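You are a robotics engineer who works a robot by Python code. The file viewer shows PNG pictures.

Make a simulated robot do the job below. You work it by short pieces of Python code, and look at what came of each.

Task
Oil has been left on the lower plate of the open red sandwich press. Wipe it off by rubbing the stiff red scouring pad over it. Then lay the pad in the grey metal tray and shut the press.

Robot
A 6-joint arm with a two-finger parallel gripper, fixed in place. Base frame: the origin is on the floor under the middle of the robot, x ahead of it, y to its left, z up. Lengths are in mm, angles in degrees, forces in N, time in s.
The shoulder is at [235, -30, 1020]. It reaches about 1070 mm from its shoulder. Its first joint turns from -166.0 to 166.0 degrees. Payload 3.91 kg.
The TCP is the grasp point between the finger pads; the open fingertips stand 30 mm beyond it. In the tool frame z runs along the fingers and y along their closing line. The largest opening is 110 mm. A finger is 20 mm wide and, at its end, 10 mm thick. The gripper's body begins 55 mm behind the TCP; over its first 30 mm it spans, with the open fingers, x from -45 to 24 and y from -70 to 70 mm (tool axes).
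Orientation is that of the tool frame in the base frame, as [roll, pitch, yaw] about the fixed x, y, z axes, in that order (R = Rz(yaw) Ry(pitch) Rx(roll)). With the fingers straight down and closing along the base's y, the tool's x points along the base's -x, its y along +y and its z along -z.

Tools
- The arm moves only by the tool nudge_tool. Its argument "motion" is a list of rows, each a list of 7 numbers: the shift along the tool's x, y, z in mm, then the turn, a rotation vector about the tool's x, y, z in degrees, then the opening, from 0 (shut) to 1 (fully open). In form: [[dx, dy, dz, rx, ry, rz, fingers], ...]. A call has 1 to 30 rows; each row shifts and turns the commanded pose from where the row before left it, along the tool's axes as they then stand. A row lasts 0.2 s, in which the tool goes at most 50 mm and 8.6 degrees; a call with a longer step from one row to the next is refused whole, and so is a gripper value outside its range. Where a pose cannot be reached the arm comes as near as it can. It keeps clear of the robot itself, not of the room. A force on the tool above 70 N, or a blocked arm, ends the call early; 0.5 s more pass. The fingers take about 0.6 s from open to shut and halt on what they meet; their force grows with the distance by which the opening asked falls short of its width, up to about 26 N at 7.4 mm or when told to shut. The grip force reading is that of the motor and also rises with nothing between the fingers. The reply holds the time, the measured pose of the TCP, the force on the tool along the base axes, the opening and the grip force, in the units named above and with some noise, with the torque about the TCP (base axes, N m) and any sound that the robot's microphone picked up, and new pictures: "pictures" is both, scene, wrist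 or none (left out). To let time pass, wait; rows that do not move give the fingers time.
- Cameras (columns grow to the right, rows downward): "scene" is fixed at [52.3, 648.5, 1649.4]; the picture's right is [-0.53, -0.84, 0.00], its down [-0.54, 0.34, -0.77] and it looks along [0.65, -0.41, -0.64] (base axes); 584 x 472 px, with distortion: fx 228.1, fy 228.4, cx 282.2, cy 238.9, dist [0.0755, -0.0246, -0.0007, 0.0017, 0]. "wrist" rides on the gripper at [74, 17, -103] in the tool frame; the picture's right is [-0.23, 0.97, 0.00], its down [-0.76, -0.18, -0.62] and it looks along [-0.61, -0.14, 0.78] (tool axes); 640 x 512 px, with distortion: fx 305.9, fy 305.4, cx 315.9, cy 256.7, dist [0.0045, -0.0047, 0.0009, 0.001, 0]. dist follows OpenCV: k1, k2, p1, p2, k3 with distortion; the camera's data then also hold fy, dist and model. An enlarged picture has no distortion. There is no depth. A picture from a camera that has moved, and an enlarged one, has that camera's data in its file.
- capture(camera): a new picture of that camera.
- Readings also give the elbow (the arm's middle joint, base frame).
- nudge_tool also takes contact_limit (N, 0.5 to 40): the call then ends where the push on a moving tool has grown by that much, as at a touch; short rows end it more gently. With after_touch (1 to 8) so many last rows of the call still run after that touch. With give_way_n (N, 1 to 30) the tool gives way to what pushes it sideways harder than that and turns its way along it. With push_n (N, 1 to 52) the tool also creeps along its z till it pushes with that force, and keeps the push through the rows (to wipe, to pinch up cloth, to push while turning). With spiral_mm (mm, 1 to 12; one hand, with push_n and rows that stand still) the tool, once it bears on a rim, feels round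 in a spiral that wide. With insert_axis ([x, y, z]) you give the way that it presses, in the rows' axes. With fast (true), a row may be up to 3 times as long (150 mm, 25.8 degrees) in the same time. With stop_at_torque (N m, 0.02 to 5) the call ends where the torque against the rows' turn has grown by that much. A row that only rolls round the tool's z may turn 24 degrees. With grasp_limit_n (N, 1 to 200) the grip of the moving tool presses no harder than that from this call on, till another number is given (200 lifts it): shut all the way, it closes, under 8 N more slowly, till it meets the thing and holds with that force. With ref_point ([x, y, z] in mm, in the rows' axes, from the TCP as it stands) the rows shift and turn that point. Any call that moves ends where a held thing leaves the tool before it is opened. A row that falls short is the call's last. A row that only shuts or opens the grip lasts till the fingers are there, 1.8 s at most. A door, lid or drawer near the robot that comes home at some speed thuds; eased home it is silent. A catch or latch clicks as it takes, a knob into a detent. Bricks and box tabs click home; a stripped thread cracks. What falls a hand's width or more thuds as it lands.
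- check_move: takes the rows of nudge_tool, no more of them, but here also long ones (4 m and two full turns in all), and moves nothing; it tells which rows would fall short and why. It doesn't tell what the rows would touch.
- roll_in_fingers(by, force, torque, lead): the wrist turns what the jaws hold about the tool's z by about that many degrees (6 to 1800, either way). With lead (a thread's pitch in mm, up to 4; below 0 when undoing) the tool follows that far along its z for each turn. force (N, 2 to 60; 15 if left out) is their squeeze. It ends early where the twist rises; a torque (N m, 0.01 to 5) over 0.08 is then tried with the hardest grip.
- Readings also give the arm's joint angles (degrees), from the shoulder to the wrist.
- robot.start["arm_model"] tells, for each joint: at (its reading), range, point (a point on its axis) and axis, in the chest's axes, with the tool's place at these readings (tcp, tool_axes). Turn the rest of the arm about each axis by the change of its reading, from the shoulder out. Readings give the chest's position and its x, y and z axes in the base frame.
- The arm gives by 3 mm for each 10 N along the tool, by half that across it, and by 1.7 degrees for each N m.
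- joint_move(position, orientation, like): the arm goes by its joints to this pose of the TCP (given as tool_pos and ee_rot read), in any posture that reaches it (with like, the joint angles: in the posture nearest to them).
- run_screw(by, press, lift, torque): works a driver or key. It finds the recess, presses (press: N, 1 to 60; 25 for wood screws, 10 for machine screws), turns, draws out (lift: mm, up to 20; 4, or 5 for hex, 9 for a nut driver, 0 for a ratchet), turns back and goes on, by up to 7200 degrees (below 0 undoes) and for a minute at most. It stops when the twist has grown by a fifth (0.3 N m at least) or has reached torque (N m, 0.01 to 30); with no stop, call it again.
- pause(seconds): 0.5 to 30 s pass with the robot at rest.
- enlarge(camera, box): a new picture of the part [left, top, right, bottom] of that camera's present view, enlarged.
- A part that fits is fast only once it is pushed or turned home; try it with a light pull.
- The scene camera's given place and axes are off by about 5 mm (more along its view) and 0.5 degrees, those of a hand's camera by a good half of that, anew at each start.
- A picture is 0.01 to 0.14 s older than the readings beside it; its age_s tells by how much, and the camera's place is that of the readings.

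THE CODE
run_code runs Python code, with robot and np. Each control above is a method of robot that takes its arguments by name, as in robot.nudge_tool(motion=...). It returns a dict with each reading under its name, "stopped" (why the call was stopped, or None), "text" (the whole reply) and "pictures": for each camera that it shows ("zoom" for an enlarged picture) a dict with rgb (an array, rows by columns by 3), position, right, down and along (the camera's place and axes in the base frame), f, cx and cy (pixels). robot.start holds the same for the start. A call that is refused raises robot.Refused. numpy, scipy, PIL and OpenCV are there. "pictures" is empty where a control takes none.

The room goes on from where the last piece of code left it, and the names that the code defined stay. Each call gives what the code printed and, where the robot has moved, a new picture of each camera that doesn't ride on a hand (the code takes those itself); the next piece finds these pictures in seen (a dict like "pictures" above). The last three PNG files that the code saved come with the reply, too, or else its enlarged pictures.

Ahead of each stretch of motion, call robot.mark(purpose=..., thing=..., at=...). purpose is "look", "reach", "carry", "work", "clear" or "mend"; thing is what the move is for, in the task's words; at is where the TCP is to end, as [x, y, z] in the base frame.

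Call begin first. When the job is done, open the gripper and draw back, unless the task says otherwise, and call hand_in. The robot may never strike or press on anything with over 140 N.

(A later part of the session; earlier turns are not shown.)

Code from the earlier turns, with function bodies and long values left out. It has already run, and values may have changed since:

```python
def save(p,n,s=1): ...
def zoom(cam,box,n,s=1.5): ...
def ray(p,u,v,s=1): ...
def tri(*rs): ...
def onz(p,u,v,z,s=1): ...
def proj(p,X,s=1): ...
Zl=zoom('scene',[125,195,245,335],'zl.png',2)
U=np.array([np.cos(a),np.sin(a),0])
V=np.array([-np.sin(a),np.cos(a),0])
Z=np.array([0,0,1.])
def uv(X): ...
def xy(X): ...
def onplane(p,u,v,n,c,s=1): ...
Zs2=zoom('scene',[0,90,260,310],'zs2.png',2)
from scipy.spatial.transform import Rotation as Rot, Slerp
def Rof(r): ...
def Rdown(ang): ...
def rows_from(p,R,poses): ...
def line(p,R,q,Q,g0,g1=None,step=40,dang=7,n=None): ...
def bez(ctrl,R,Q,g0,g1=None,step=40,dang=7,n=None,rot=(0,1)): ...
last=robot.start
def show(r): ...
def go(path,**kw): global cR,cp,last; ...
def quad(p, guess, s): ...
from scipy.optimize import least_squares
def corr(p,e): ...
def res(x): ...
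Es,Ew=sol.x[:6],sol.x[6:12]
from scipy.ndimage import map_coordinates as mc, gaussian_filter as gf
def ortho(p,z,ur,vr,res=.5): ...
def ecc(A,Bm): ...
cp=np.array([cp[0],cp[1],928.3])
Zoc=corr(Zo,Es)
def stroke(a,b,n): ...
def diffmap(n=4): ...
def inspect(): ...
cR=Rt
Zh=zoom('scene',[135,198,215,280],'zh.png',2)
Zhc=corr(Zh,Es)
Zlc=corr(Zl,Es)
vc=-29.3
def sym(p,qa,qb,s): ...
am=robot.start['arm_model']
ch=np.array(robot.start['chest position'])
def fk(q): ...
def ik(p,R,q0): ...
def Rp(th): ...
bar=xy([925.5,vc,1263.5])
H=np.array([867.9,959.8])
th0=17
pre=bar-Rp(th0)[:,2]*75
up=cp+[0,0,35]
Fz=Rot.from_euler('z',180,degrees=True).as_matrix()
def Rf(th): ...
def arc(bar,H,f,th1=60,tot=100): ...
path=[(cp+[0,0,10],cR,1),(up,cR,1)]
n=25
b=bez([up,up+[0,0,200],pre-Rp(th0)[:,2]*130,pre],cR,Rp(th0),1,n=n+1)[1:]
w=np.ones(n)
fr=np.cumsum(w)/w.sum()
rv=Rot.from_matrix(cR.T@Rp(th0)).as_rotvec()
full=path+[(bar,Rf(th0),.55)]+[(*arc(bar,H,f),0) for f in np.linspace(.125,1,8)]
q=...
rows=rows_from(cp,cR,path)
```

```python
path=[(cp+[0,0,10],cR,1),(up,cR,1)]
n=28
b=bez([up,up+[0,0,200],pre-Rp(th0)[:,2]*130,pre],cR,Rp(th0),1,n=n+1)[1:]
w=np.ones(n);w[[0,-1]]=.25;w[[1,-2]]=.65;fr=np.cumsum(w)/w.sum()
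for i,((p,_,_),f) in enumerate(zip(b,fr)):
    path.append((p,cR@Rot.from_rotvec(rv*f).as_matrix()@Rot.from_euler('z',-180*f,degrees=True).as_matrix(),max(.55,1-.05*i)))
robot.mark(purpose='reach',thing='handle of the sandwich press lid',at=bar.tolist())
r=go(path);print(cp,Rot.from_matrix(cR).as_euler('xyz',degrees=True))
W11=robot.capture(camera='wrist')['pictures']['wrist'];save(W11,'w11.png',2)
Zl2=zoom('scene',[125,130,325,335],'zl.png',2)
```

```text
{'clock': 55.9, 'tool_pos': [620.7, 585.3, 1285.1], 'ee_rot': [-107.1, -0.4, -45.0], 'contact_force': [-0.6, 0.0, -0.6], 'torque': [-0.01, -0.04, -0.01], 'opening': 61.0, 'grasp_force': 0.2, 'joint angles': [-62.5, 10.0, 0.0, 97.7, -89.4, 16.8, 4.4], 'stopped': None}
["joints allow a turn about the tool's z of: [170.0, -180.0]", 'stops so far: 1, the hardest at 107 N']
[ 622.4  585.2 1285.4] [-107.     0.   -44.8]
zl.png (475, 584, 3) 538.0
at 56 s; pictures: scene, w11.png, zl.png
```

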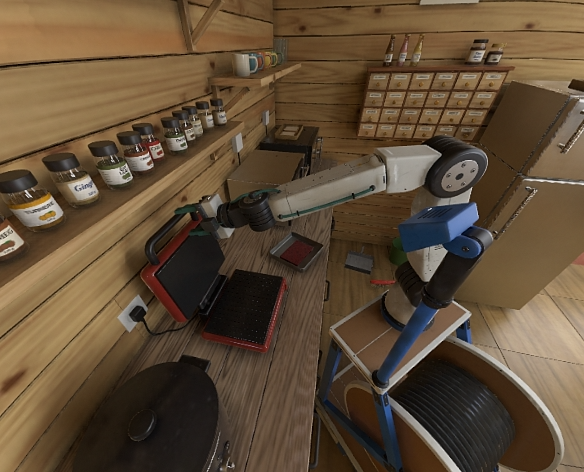

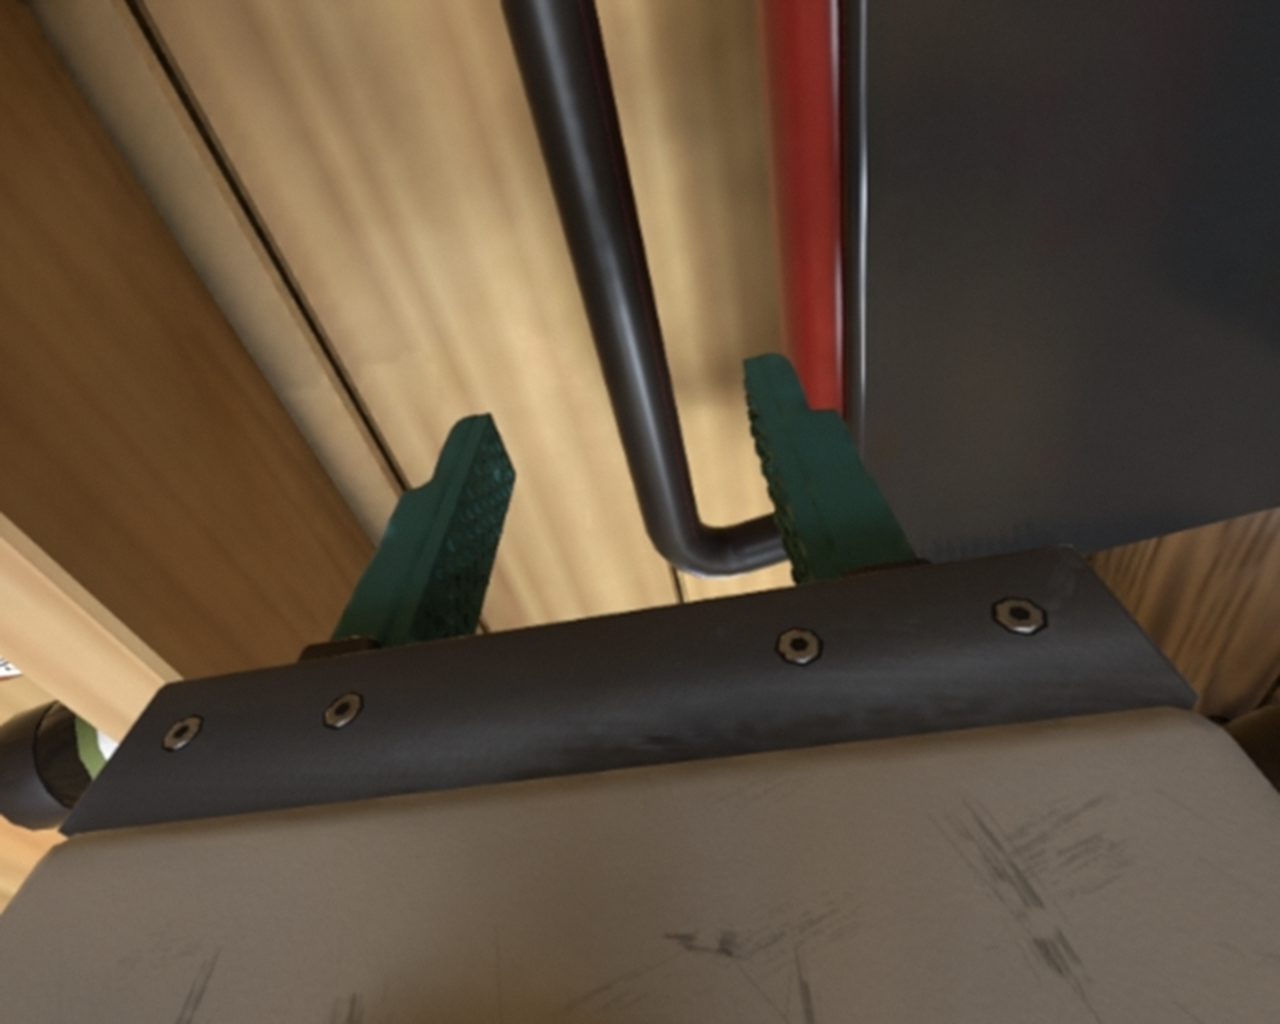

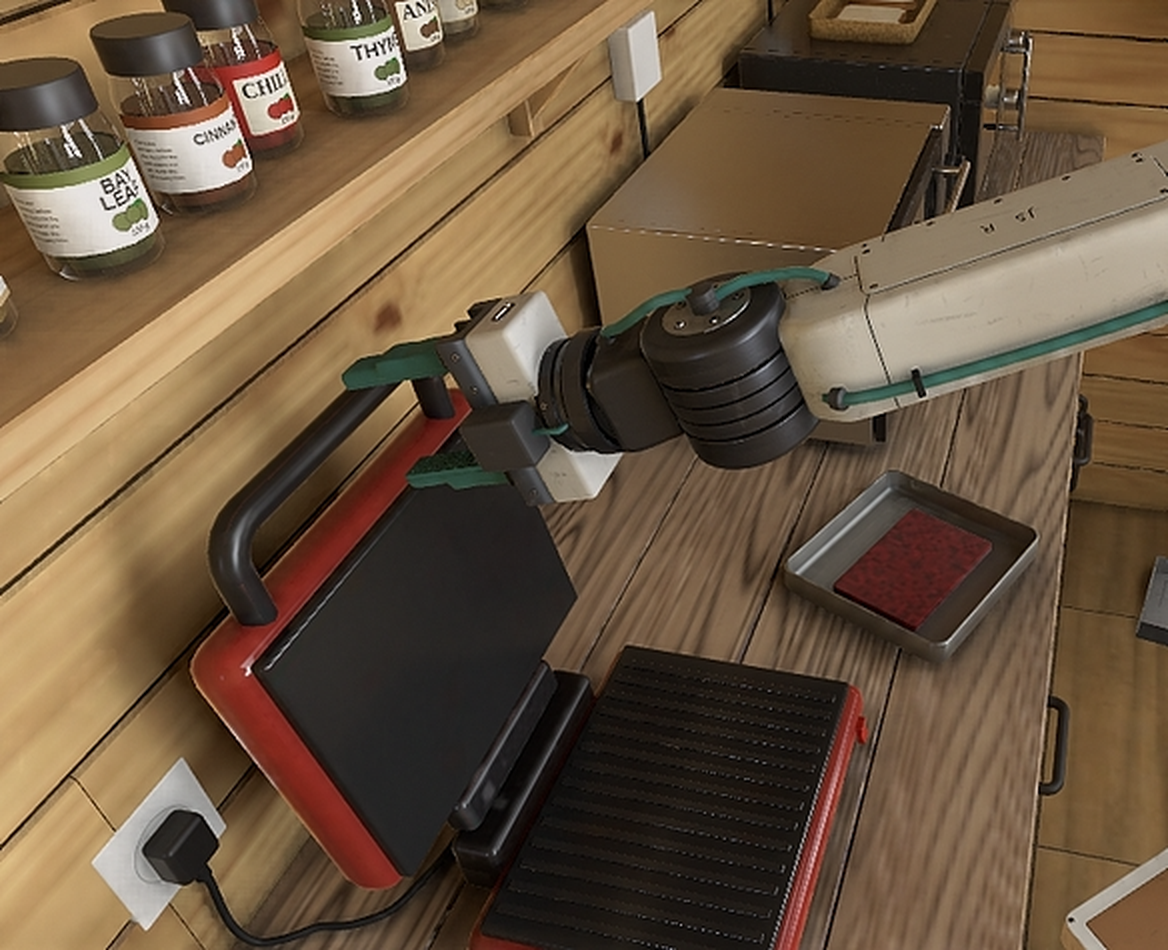

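```python
pm,Rm=np.array(last['tool_pos']),Rof(last)
print(proj(corr(Zl2,Es),np.array([pm+Rm@np.array(t) for t in [(74,17,-103),(-74,-17,-103),(-74,17,-103),(0,30,30),(0,-30,30),(0,0,-205)]]),2))
W11c=corr(W11,Ew)
def ln(p,q,s):
    o,d=ray(p,*q,s);o=uv(o)[[0,2]];d=uv(d)[[0,2]];return o,np.arctan2(d[1],d[0])
def meet(l1,l2):
    d1=np.array([np.cos(l1[1]),np.sin(l1[1])]);d2=np.array([np.cos(l2[1]),np.sin(l2[1])]);t=np.linalg.solve(np.c_[d1,-d2],l2[0]-l1[0]);return l1[0]+t[0]*d1,t
wl=[ln(W11c,q_,2) for q_ in [(502,0),(582,300),(626,450)]];wr_=[ln(W11c,q_,2) for q_ in [(595,0),(652,300),(686,450)]]
print(np.degrees([l[1] for l in wl+wr_]))
sl=[ln(Zhc,q_,2) for q_ in [(520,245),(620,159)]];sr=[ln(Zhc,q_,2) for q_ in [(520,366),(620,270)]]
print(np.degrees([l[1] for l in sl+sr]))
m=lambda L:np.mean([l[1] for l in L])
X,t=meet((wl[0][0],m(wl+wr_)),(sl[0][0],m(sl+sr)));print(X,t,t[0]*(m(wl)-m(wr_)),t[1]*(m(sl)-m(sr)))
print('plate edge',meet(ln(W11c,(868,150),2),ln(Zhc,(938,218),2)))
Zg=zoom('scene',[165,180,275,260],'zg.png',2)
```

```text
[[633.6 352. ]
 [497.  450.2]
 [528.2 502.9]
 [412.3 462.9]
 [359.4 381.8]
 [736.3 371.6]]
[ -8.2  -8.   -8.2 -14.6 -14.3 -14.6]
[-41.3 -41.5 -43.3 -43.4]
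[ 928.2 1260.4] [180.3 584.1] 20.06688038924357 19.52063746478874
plate edge (array([ 900.9, 1197.6]), array([178.8, 609.7]))
zg.png (475, 584, 3) 1231.3
at 56 s; pictures: zg.png
```

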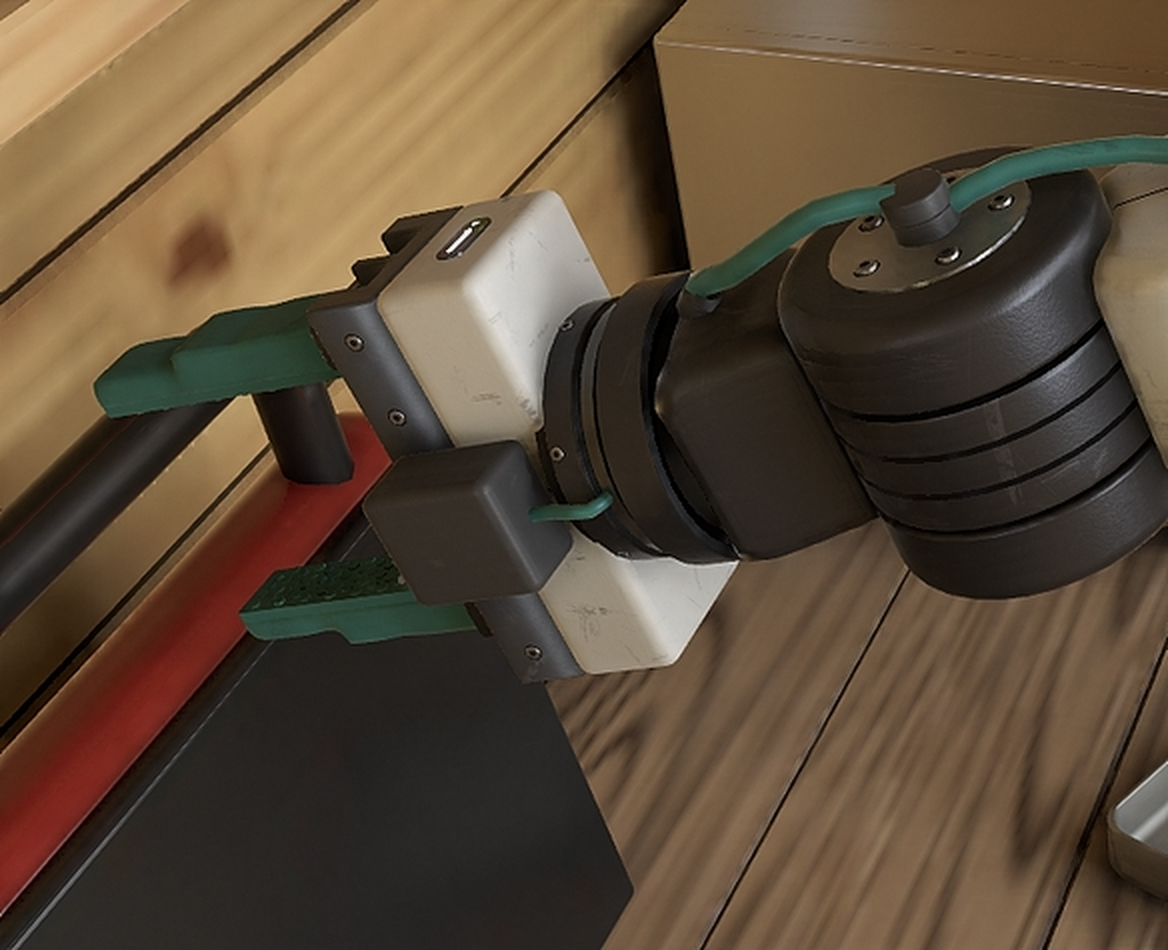

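```python
cp=pm.copy();bar=xy([928.2,vc,1260.4])
path=bez([cp,bar],cR,Rf(th0),.55,.4,n=5)
path=[(p,R,g_) for (p,R,_),g_ in zip(path,(.55,.5,.45,.4,.4))]
r=go(path+[(bar,Rf(th0),0)],grasp_limit_n=18)
W12=robot.capture(camera='wrist')['pictures']['wrist'];save(W12,'w12.png',1.5)
Zg=zoom('scene',[135,170,255,270],'zg.png',1.5)
```

```text
{'clock': 59.0, 'tool_pos': [675.0, 638.6, 1259.1], 'ee_rot': [-107.2, 0.1, -44.7], 'contact_force': [-0.7, -0.7, 1.2], 'torque': [0.03, 0.15, -0.19], 'opening': 21.8, 'grasp_force': 15.1, 'joint angles': [-60.2, 20.1, 0.0, 87.2, -88.4, 14.2, 3.0], 'stopped': None}
["joints allow a turn about the tool's z of: [170.0, -180.0]", 'stops so far: 1, the hardest at 107 N']
zg.png (475, 584, 3) 1091.4
at 59 s; pictures: scene, w12.png, zg.png
```

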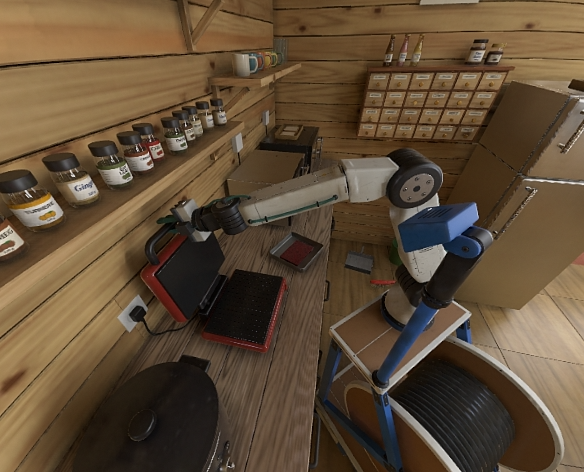

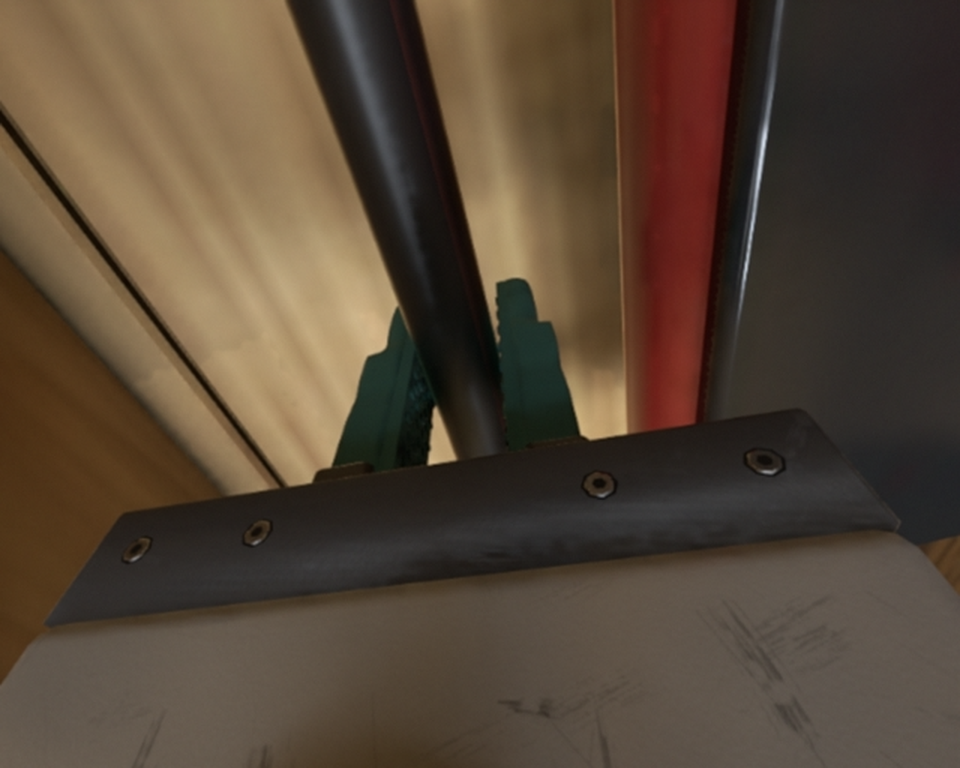

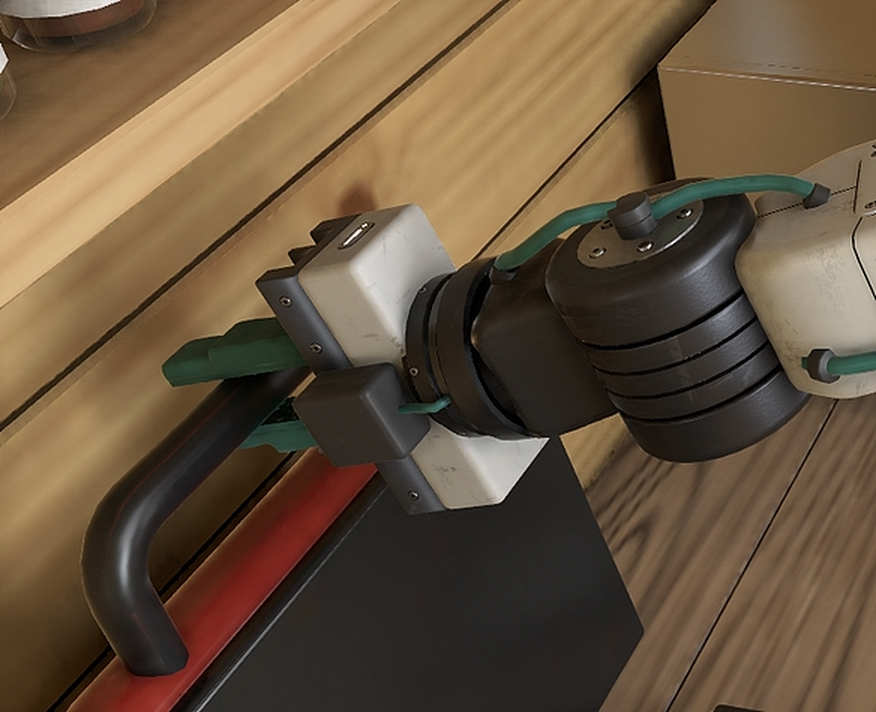

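```python
robot.mark(purpose='work',thing='lid of the sandwich press',at=arc(bar,H,1)[0].tolist())
angs=np.cumsum([.7,1.5,2.5,3.3,3.5,3.5,3.5,3.5,3.5,3.5,3.5,2.5])
r=go([(*arc(bar,H,a_/100),0) for a_ in angs])
def rep():
    d=uv(last['tool_pos'])[[0,2]]-H;e=d/np.linalg.norm(d);f=uv(last['contact_force']);print('r',np.linalg.norm(d),'ang',np.degrees(np.arctan2(d[1],d[0])),'Frad',f[[0,2]]@e,'Ftan',f[[0,2]]@[-e[1],e[0]],'Fv',f[1])
rep()
W13=robot.capture(camera='wrist')['pictures']['wrist'];save(W13,'w13.png',1.5)
Zg=zoom('scene',[135,170,325,360],'zg.png',1.5)
```

```text
{'clock': 61.8, 'tool_pos': [545.5, 506.4, 1241.6], 'ee_rot': [-119.0, 0.1, -44.9], 'contact_force': [-4.9, 2.4, 3.4], 'torque': [0.22, -0.02, 0.0], 'opening': 21.8, 'grasp_force': 15.7, 'joint angles': [-65.8, -1.5, 0.0, 111.6, -60.3, 20.8, -20.8], 'stopped': None}
["joints allow a turn about the tool's z of: [190.0, -150.0]", 'stops so far: 1, the hardest at 107 N']
r 307.95412275811185 ang 113.78413589857931 Frad 3.816897834071846 Ftan 0.22994239918577347 Fv 5.16801871294158
zg.png (475, 584, 3) 580.1
at 62 s; pictures: scene, w13.png, zg.png
```

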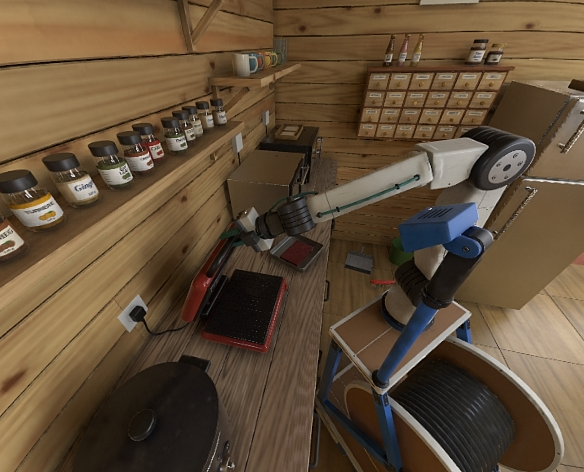

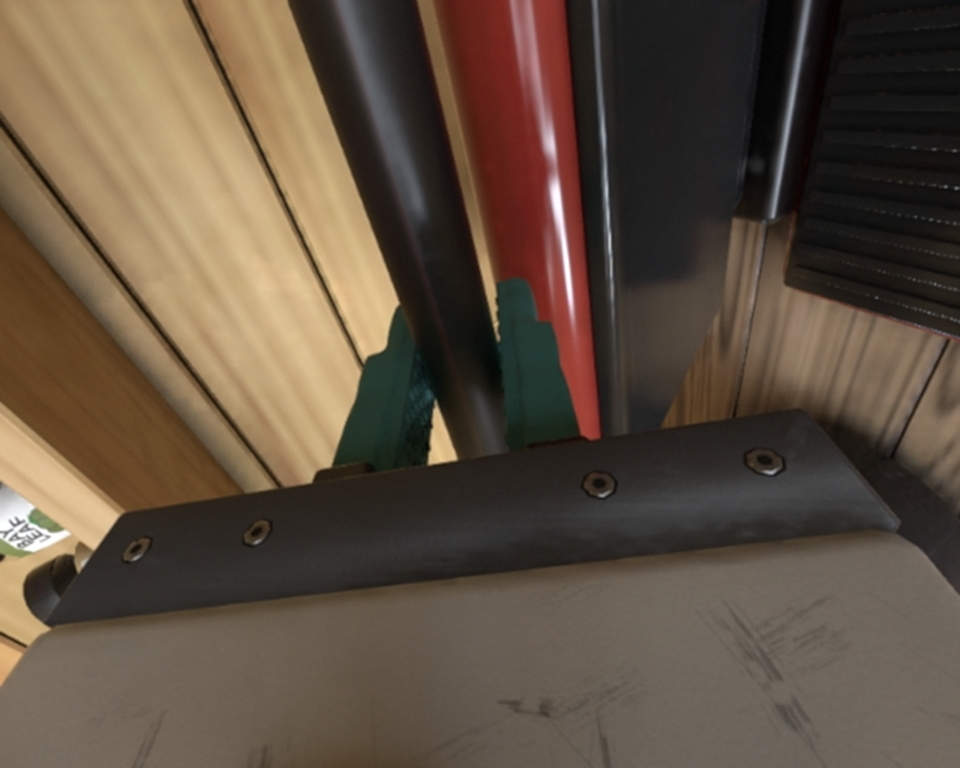

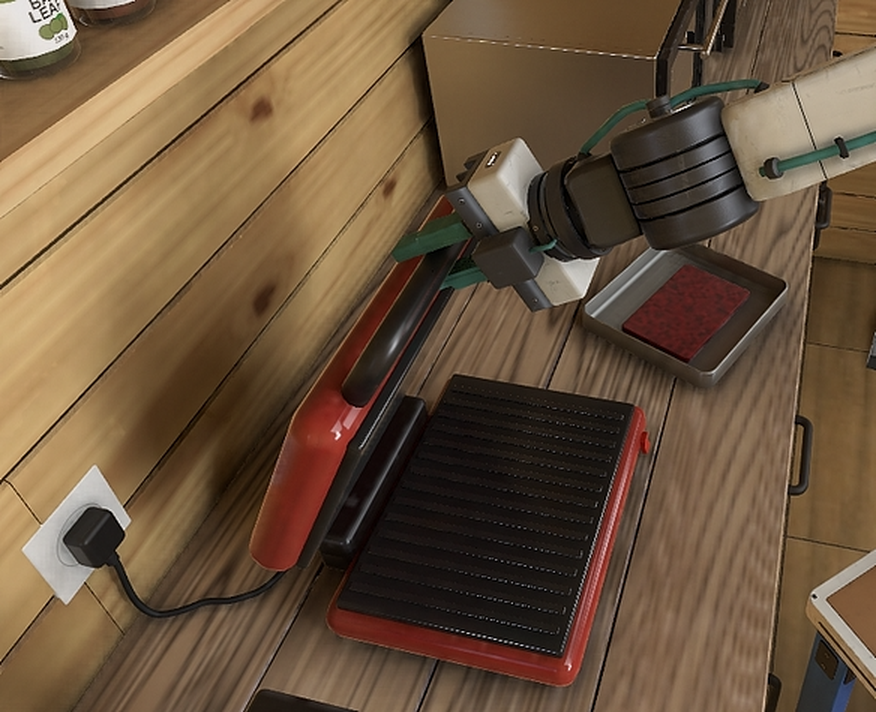

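```python
bar2=xy([928.4,vc+.6,1261.4])
angs=35+np.cumsum([1.5,3]+[3.8]*13+[3,2,1.1]);print(angs[-1])
r=go([(*arc(bar2,H,a_/100),0) for a_ in angs]);rep()
W13=robot.capture(camera='wrist')['pictures']['wrist'];save(W13,'w13.png',1.5)
Zg=zoom('scene',[175,230,345,370],'zg.png',1.5)
```

```text
95.0
{'clock': 65.9, 'tool_pos': [417.3, 377.8, 991.5], 'ee_rot': [-149.7, -0.3, -44.7], 'contact_force': [-4.1, 4.5, -3.9], 'torque': [0.11, 0.01, 0.04], 'opening': 21.8, 'grasp_force': 15.4, 'joint angles': [-71.8, -2.2, 0.0, 138.4, -39.8, 20.8, -28.9], 'stopped': None}
["joints allow a turn about the tool's z of: [200.0, -140.0]", 'stops so far: 1, the hardest at 107 N']
r 307.4190853697588 ang 174.0813353866784 Frad -0.7046017537759631 Ftan 3.8478557340126196 Fv 6.080093964635911
zg.png (475, 584, 3) 789.8
at 66 s; pictures: scene, w13.png, zg.png
```

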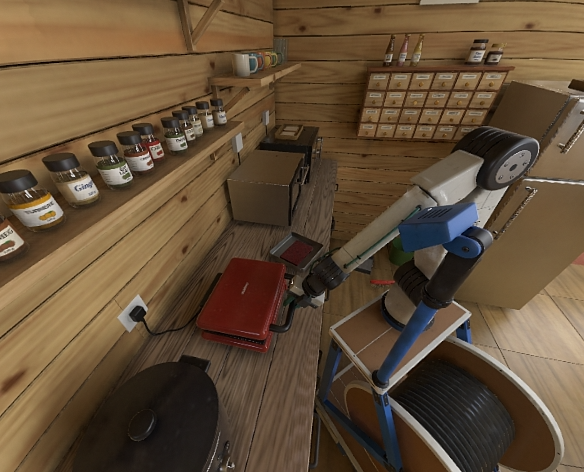

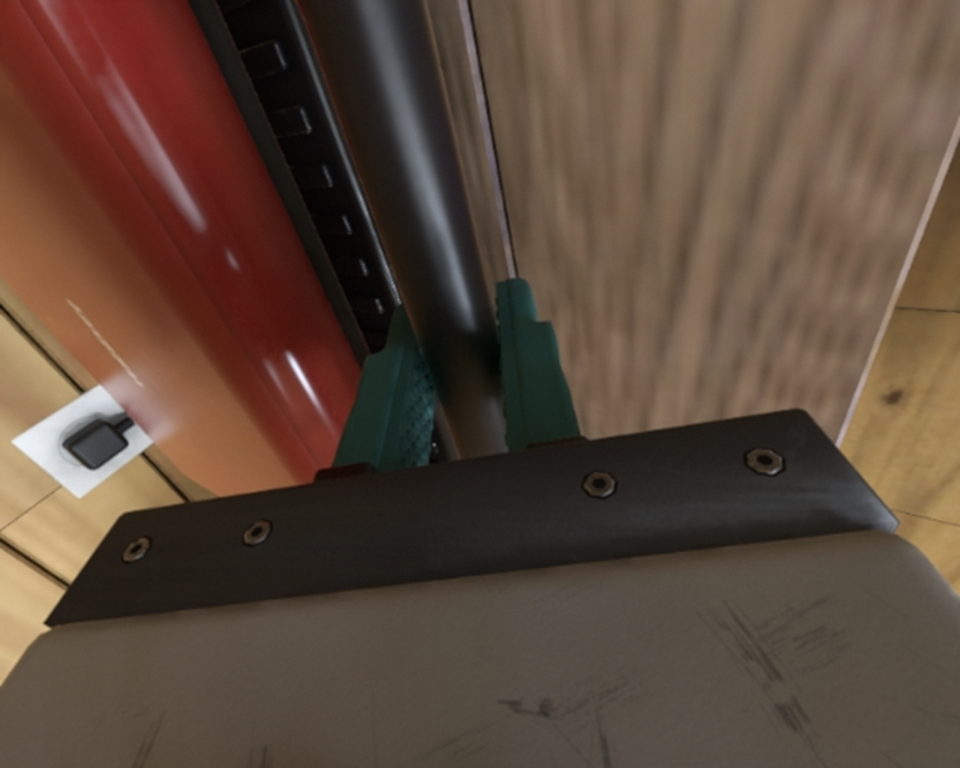

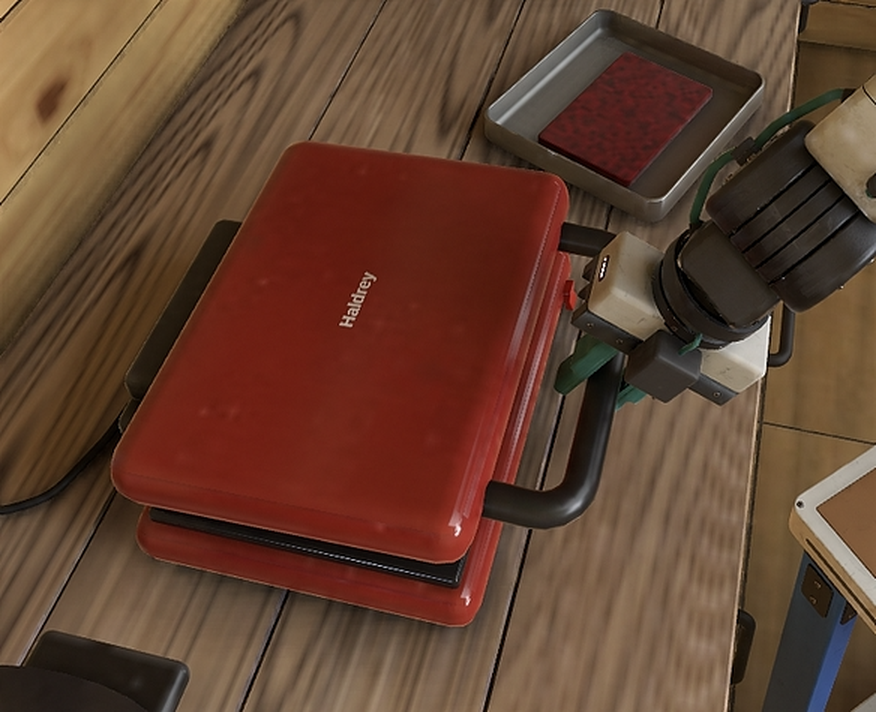

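```python
bar3=xy([928.4,vc+1.2,1261.4])
r=go([(*arc(bar3,H,a_/100),0) for a_ in 95+np.cumsum([.8]*4+[.4]*11)],contact_limit=8);rep()
W13=robot.capture(camera='wrist')['pictures']['wrist'];save(W13,'w13.png',1.5)
Zg=zoom('scene',[185,250,325,360],'zg.png',1.5)
```

```text
{'clock': 67.4, 'tool_pos': [416.6, 377.0, 981.2], 'ee_rot': [-149.8, -0.3, -44.6], 'contact_force': [-1.0, -1.2, -4.2], 'torque': [0.17, -0.05, -0.07], 'opening': 21.8, 'grasp_force': 15.5, 'joint angles': [-71.9, -1.1, 0.0, 139.1, -43.0, 19.6, -25.5], 'stopped': "stopped in row 5: the force on the tool changed by as much as was asked; the commanded pose now lies on the row's line, as far along as the tool got"}
["joints allow a turn about the tool's z of: [200.0, -140.0]", 'stops so far: 1, the hardest at 107 N', "stopped in row 5: the force on the tool changed by as much as was asked; the commanded pose now lies on the row's line, as far along as the tool got"]
r 307.5865643526247 ang 176.01048559739152 Frad 1.2601378825919147 Ftan 4.298087848214458 Fv -0.13599031541979245
zg.png (475, 584, 3) 959.3
at 67 s; pictures: scene, w13.png, zg.png
```

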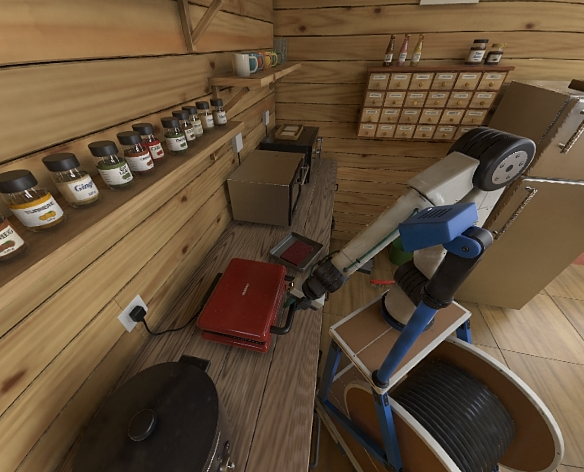

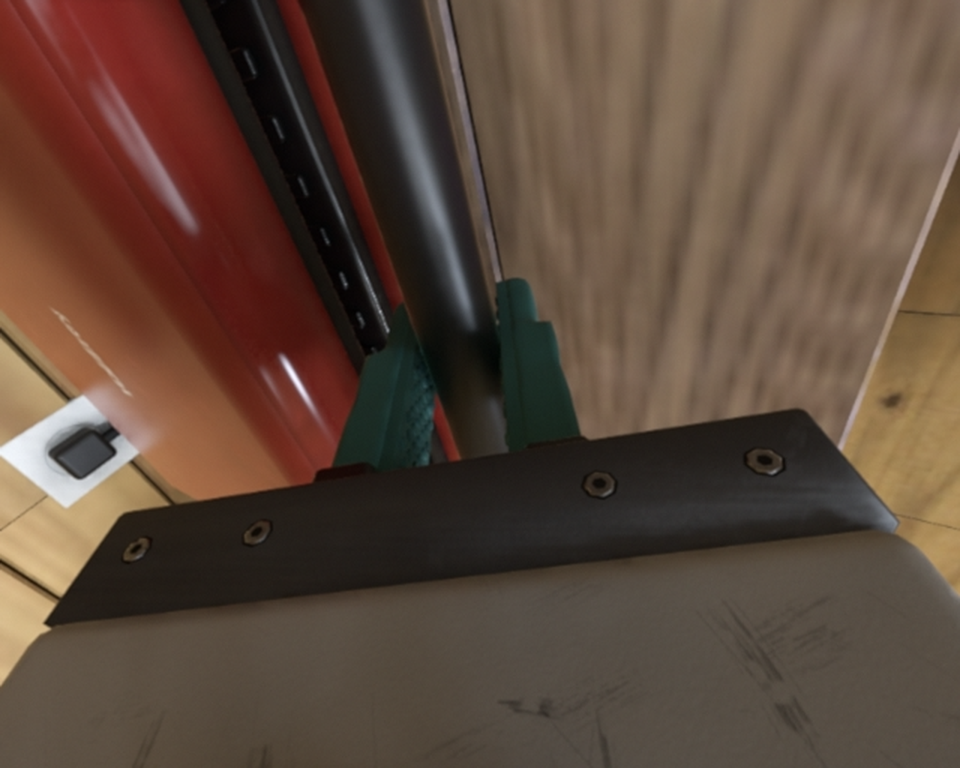

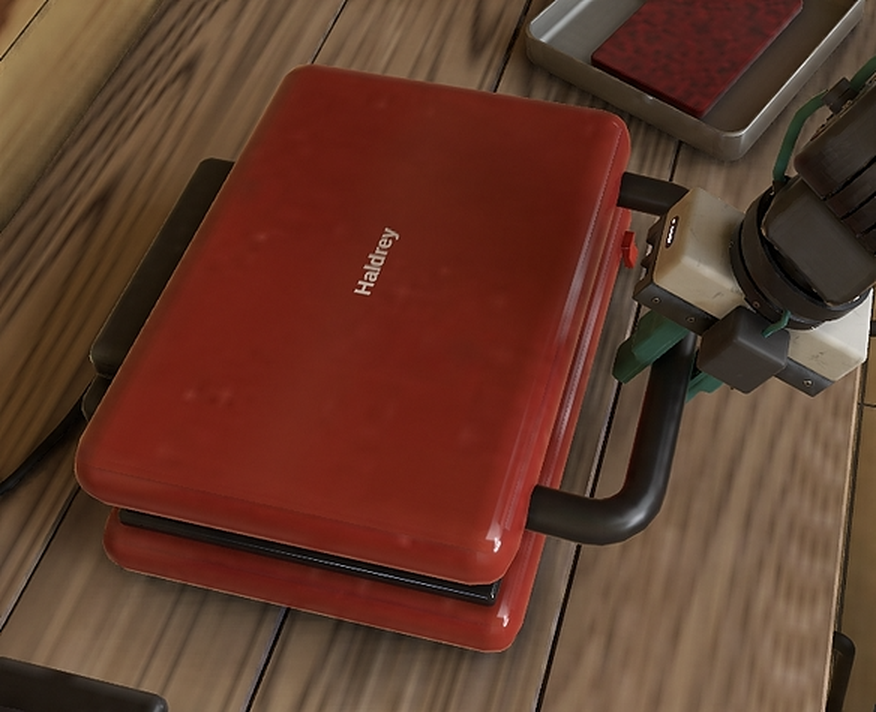

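```python
cR=Rf(60)
r=go(line(cp,cR,cp+xy([-.7,0,-24]),cR,0,n=10),contact_limit=10);rep()
W14=robot.capture(camera='wrist')['pictures']['wrist'];save(W14,'w14.png',1.5)
Zg=zoom('scene',[185,250,325,360],'zg.png',1.5)
```

```text
{'clock': 68.4, 'tool_pos': [416.6, 377.1, 981.2], 'ee_rot': [-149.8, -0.3, -44.6], 'contact_force': [-1.5, -1.2, -3.8], 'torque': [0.18, -0.13, -0.07], 'opening': 21.8, 'grasp_force': 15.6, 'joint angles': [-71.9, -1.1, 0.0, 139.0, -42.9, 19.6, -25.5], 'stopped': "stopped in row 3: the force on the tool changed by as much as was asked; the commanded pose now lies on the row's line, as far along as the tool got"}
["joints allow a turn about the tool's z of: [200.0, -140.0]", 'stops so far: 1, the hardest at 107 N', "stopped in row 3: the force on the tool changed by as much as was asked; the commanded pose now lies on the row's line, as far along as the tool got"]
r 307.51577926180966 ang 176.0095657890669 Frad 1.6393678287307212 Ftan 3.9235955254041865 Fv 0.21879505284846806
zg.png (475, 584, 3) 959.3
at 68 s; pictures: scene, w14.png, zg.png
```

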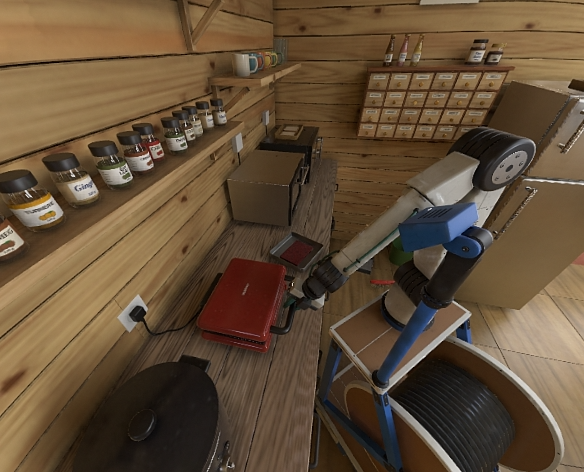

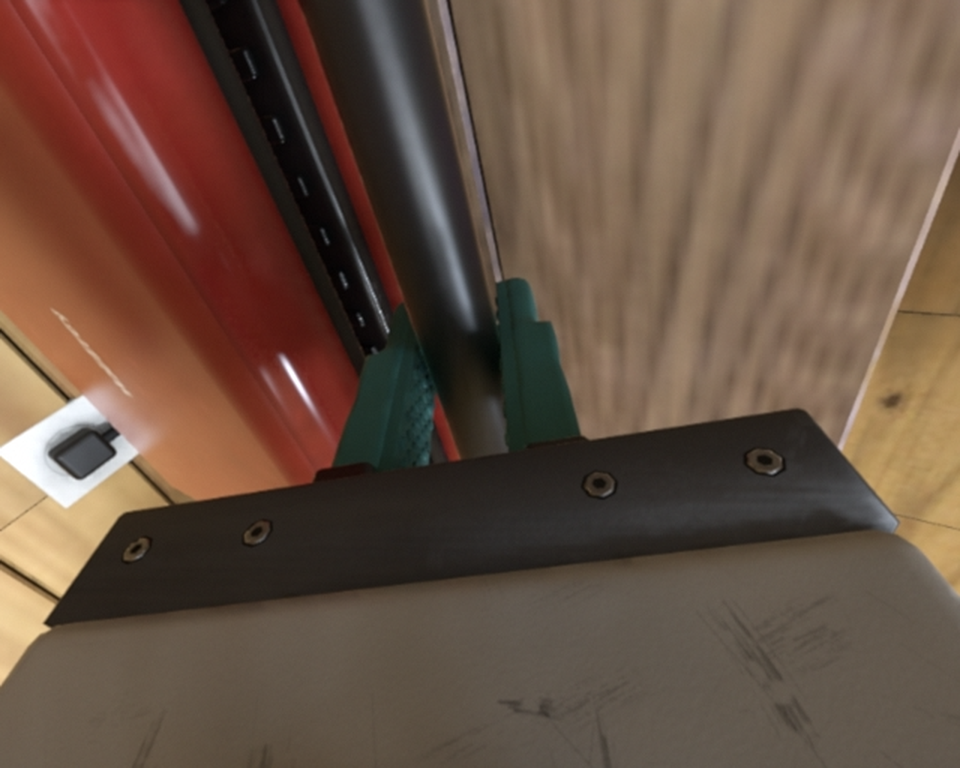

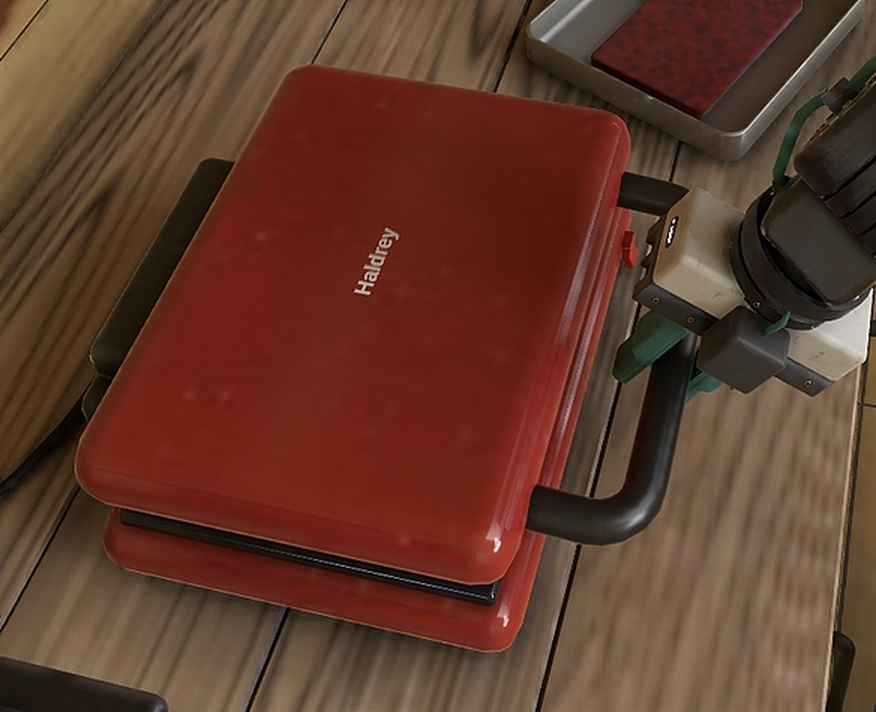

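```python
Zg2=zoom('scene',[190,300,280,358],'zg2.png',2)
Zg3=zoom('scene',[190,252,298,355],'zg3.png',2)
Zw3=zoom('wrist',[90,0,300,200],'zw3.png',2)
```

```text
zg2.png (475, 584, 3) 1500.4
zg3.png (475, 584, 3) 1072.1
zw3.png (512, 640, 3) 775.5
at 68 s; pictures: zg2.png, zg3.png, zw3.png
```

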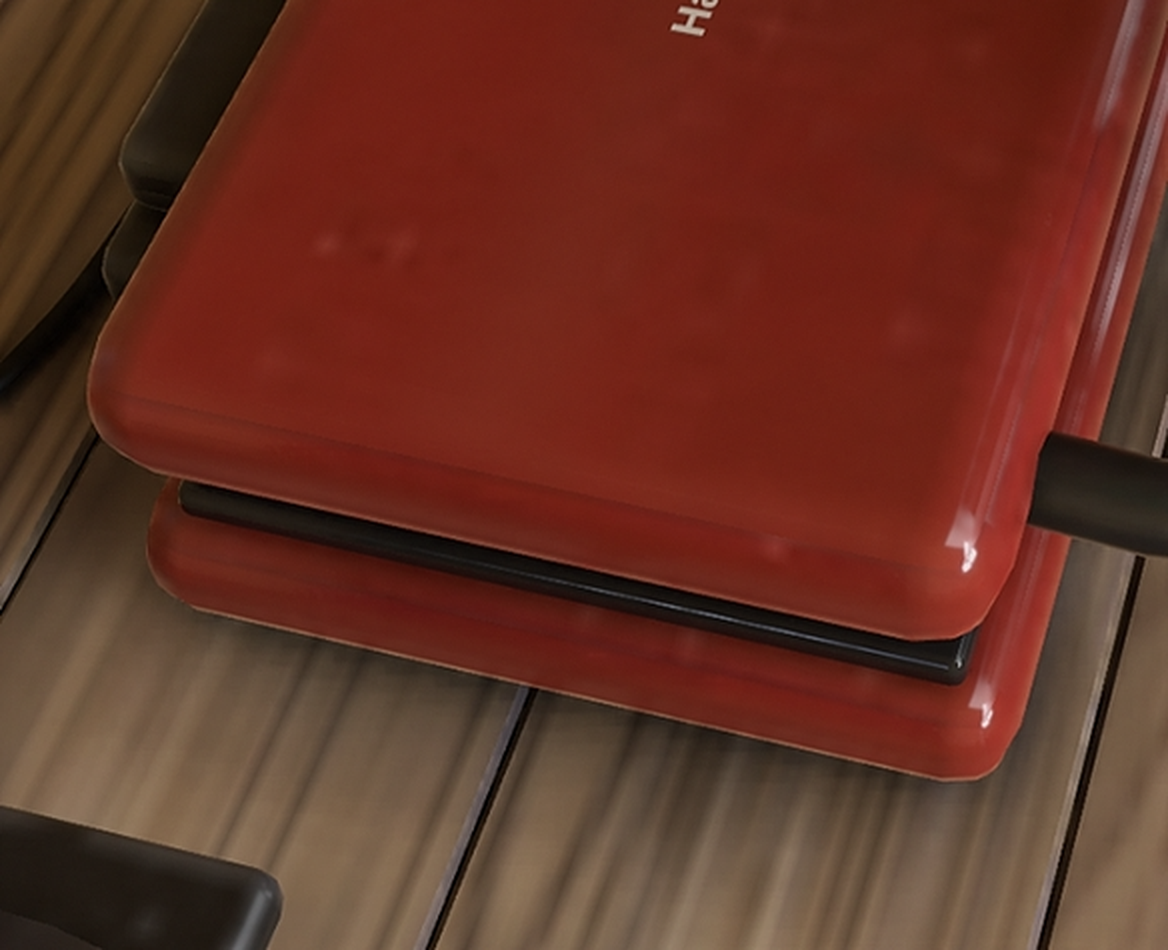

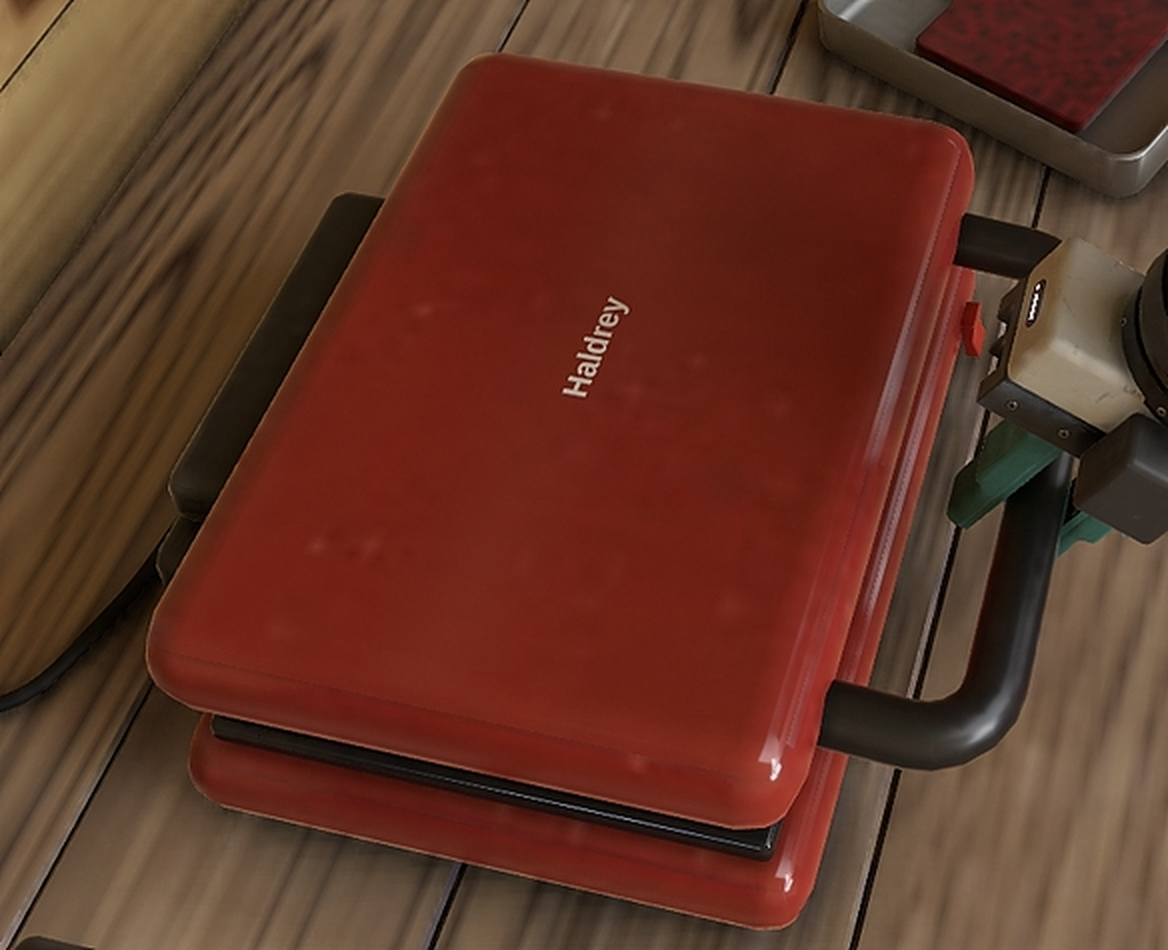

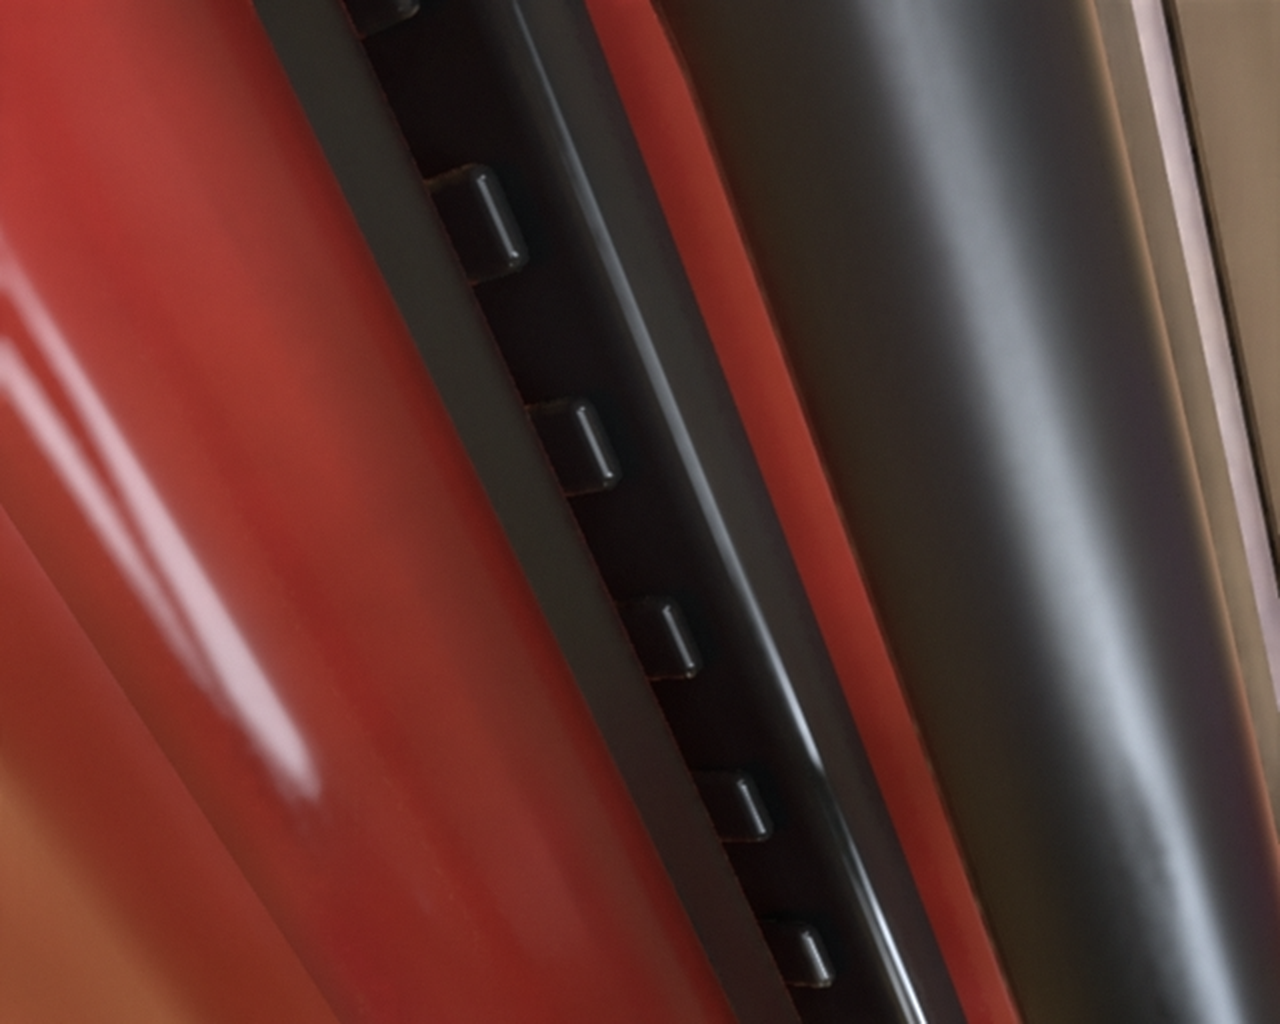

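```python
p=corr(Zg2,Es);im=gf(p['rgb'].astype(float),(0.6,0.6,0));red=im[...,0]-im[...,1]
A_=[];B_=[]
for x in range(110,440,10):
    y0=(500+(x*2-200)*(660-500)/(950-200))/2;ys=np.arange(y0-18,y0+18,.1);val=mc(red,[ys,np.full_like(ys,x)],order=1);k=np.where(val<30)[0]
    A_.append(uv(onplane(p,x,ys[k[0]],V,119)));B_.append(uv(onplane(p,x,ys[k[-1]],V,108)))
for L in (np.array(A_),np.array(B_)): print(np.degrees(np.arctan(np.polyfit(L[:,0],L[:,2],1)[0])).round(2),L[0],L[-1])
```

```text
0.08 [803.5 119.  983.4] [644.9 119.  983.1]
-0.07 [818.6 108.  941.3] [651.5 108.  941.6]
at 68 s; pictures: none, as the robot has not moved
```

```python
end=cp+xy([-30,0,150])
robot.mark(purpose='clear',thing='handle of the sandwich press lid',at=end.tolist())
b=bez([cp,cp-cR[:,2]*70,end],cR,cR,.38,step=30)
path=[(cp,cR,.38)]+[(p,R,.38 if p[2]-cp[2]<55 else 1.) for p,R,_ in b]
chk=robot.check_move(motion=rows_from(cp,cR,path))['text'];print(chk)
if 'every row' in chk:
    r=go(path)
Zf=zoom('scene',[120,190,345,380],'zf.png',2)
Zg4=zoom('scene',[190,300,280,358],'zg2.png',1.5)
print(np.abs(Zg4['rgb'].astype(float)-Zg2['rgb']).mean(),ecc(Zg2['rgb'][180:330,30:520],Zg4['rgb'][180:330,30:520]))
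save(robot.capture(camera='wrist')['pictures']['wrist'],'wf.png',1.5)
```

```text
every row is in reach
{'clock': 71.1, 'tool_pos': [395.8, 356.8, 1131.9], 'ee_rot': [-149.7, -0.3, -44.8], 'contact_force': [-0.1, 0.9, 1.4], 'torque': [0.01, 0.01, 0.02], 'opening': 109.4, 'grasp_force': 0.0, 'joint angles': [-74.4, -17.0, 0.0, 130.5, -21.9, 41.6, -47.7], 'stopped': None}
["joints allow a turn about the tool's z of: [220.0, -120.0]", 'stops so far: 1, the hardest at 107 N']
zf.png (475, 584, 3) 582.1
zg2.png (475, 584, 3) 1500.4
1.8485376111511655 (0.9951197600912075, array([[ 1., -0.,  0.],
       [ 0.,  1.,  0.]], dtype=float32))
at 71 s; pictures: scene, zf.png, zg2.png, wf.png
```

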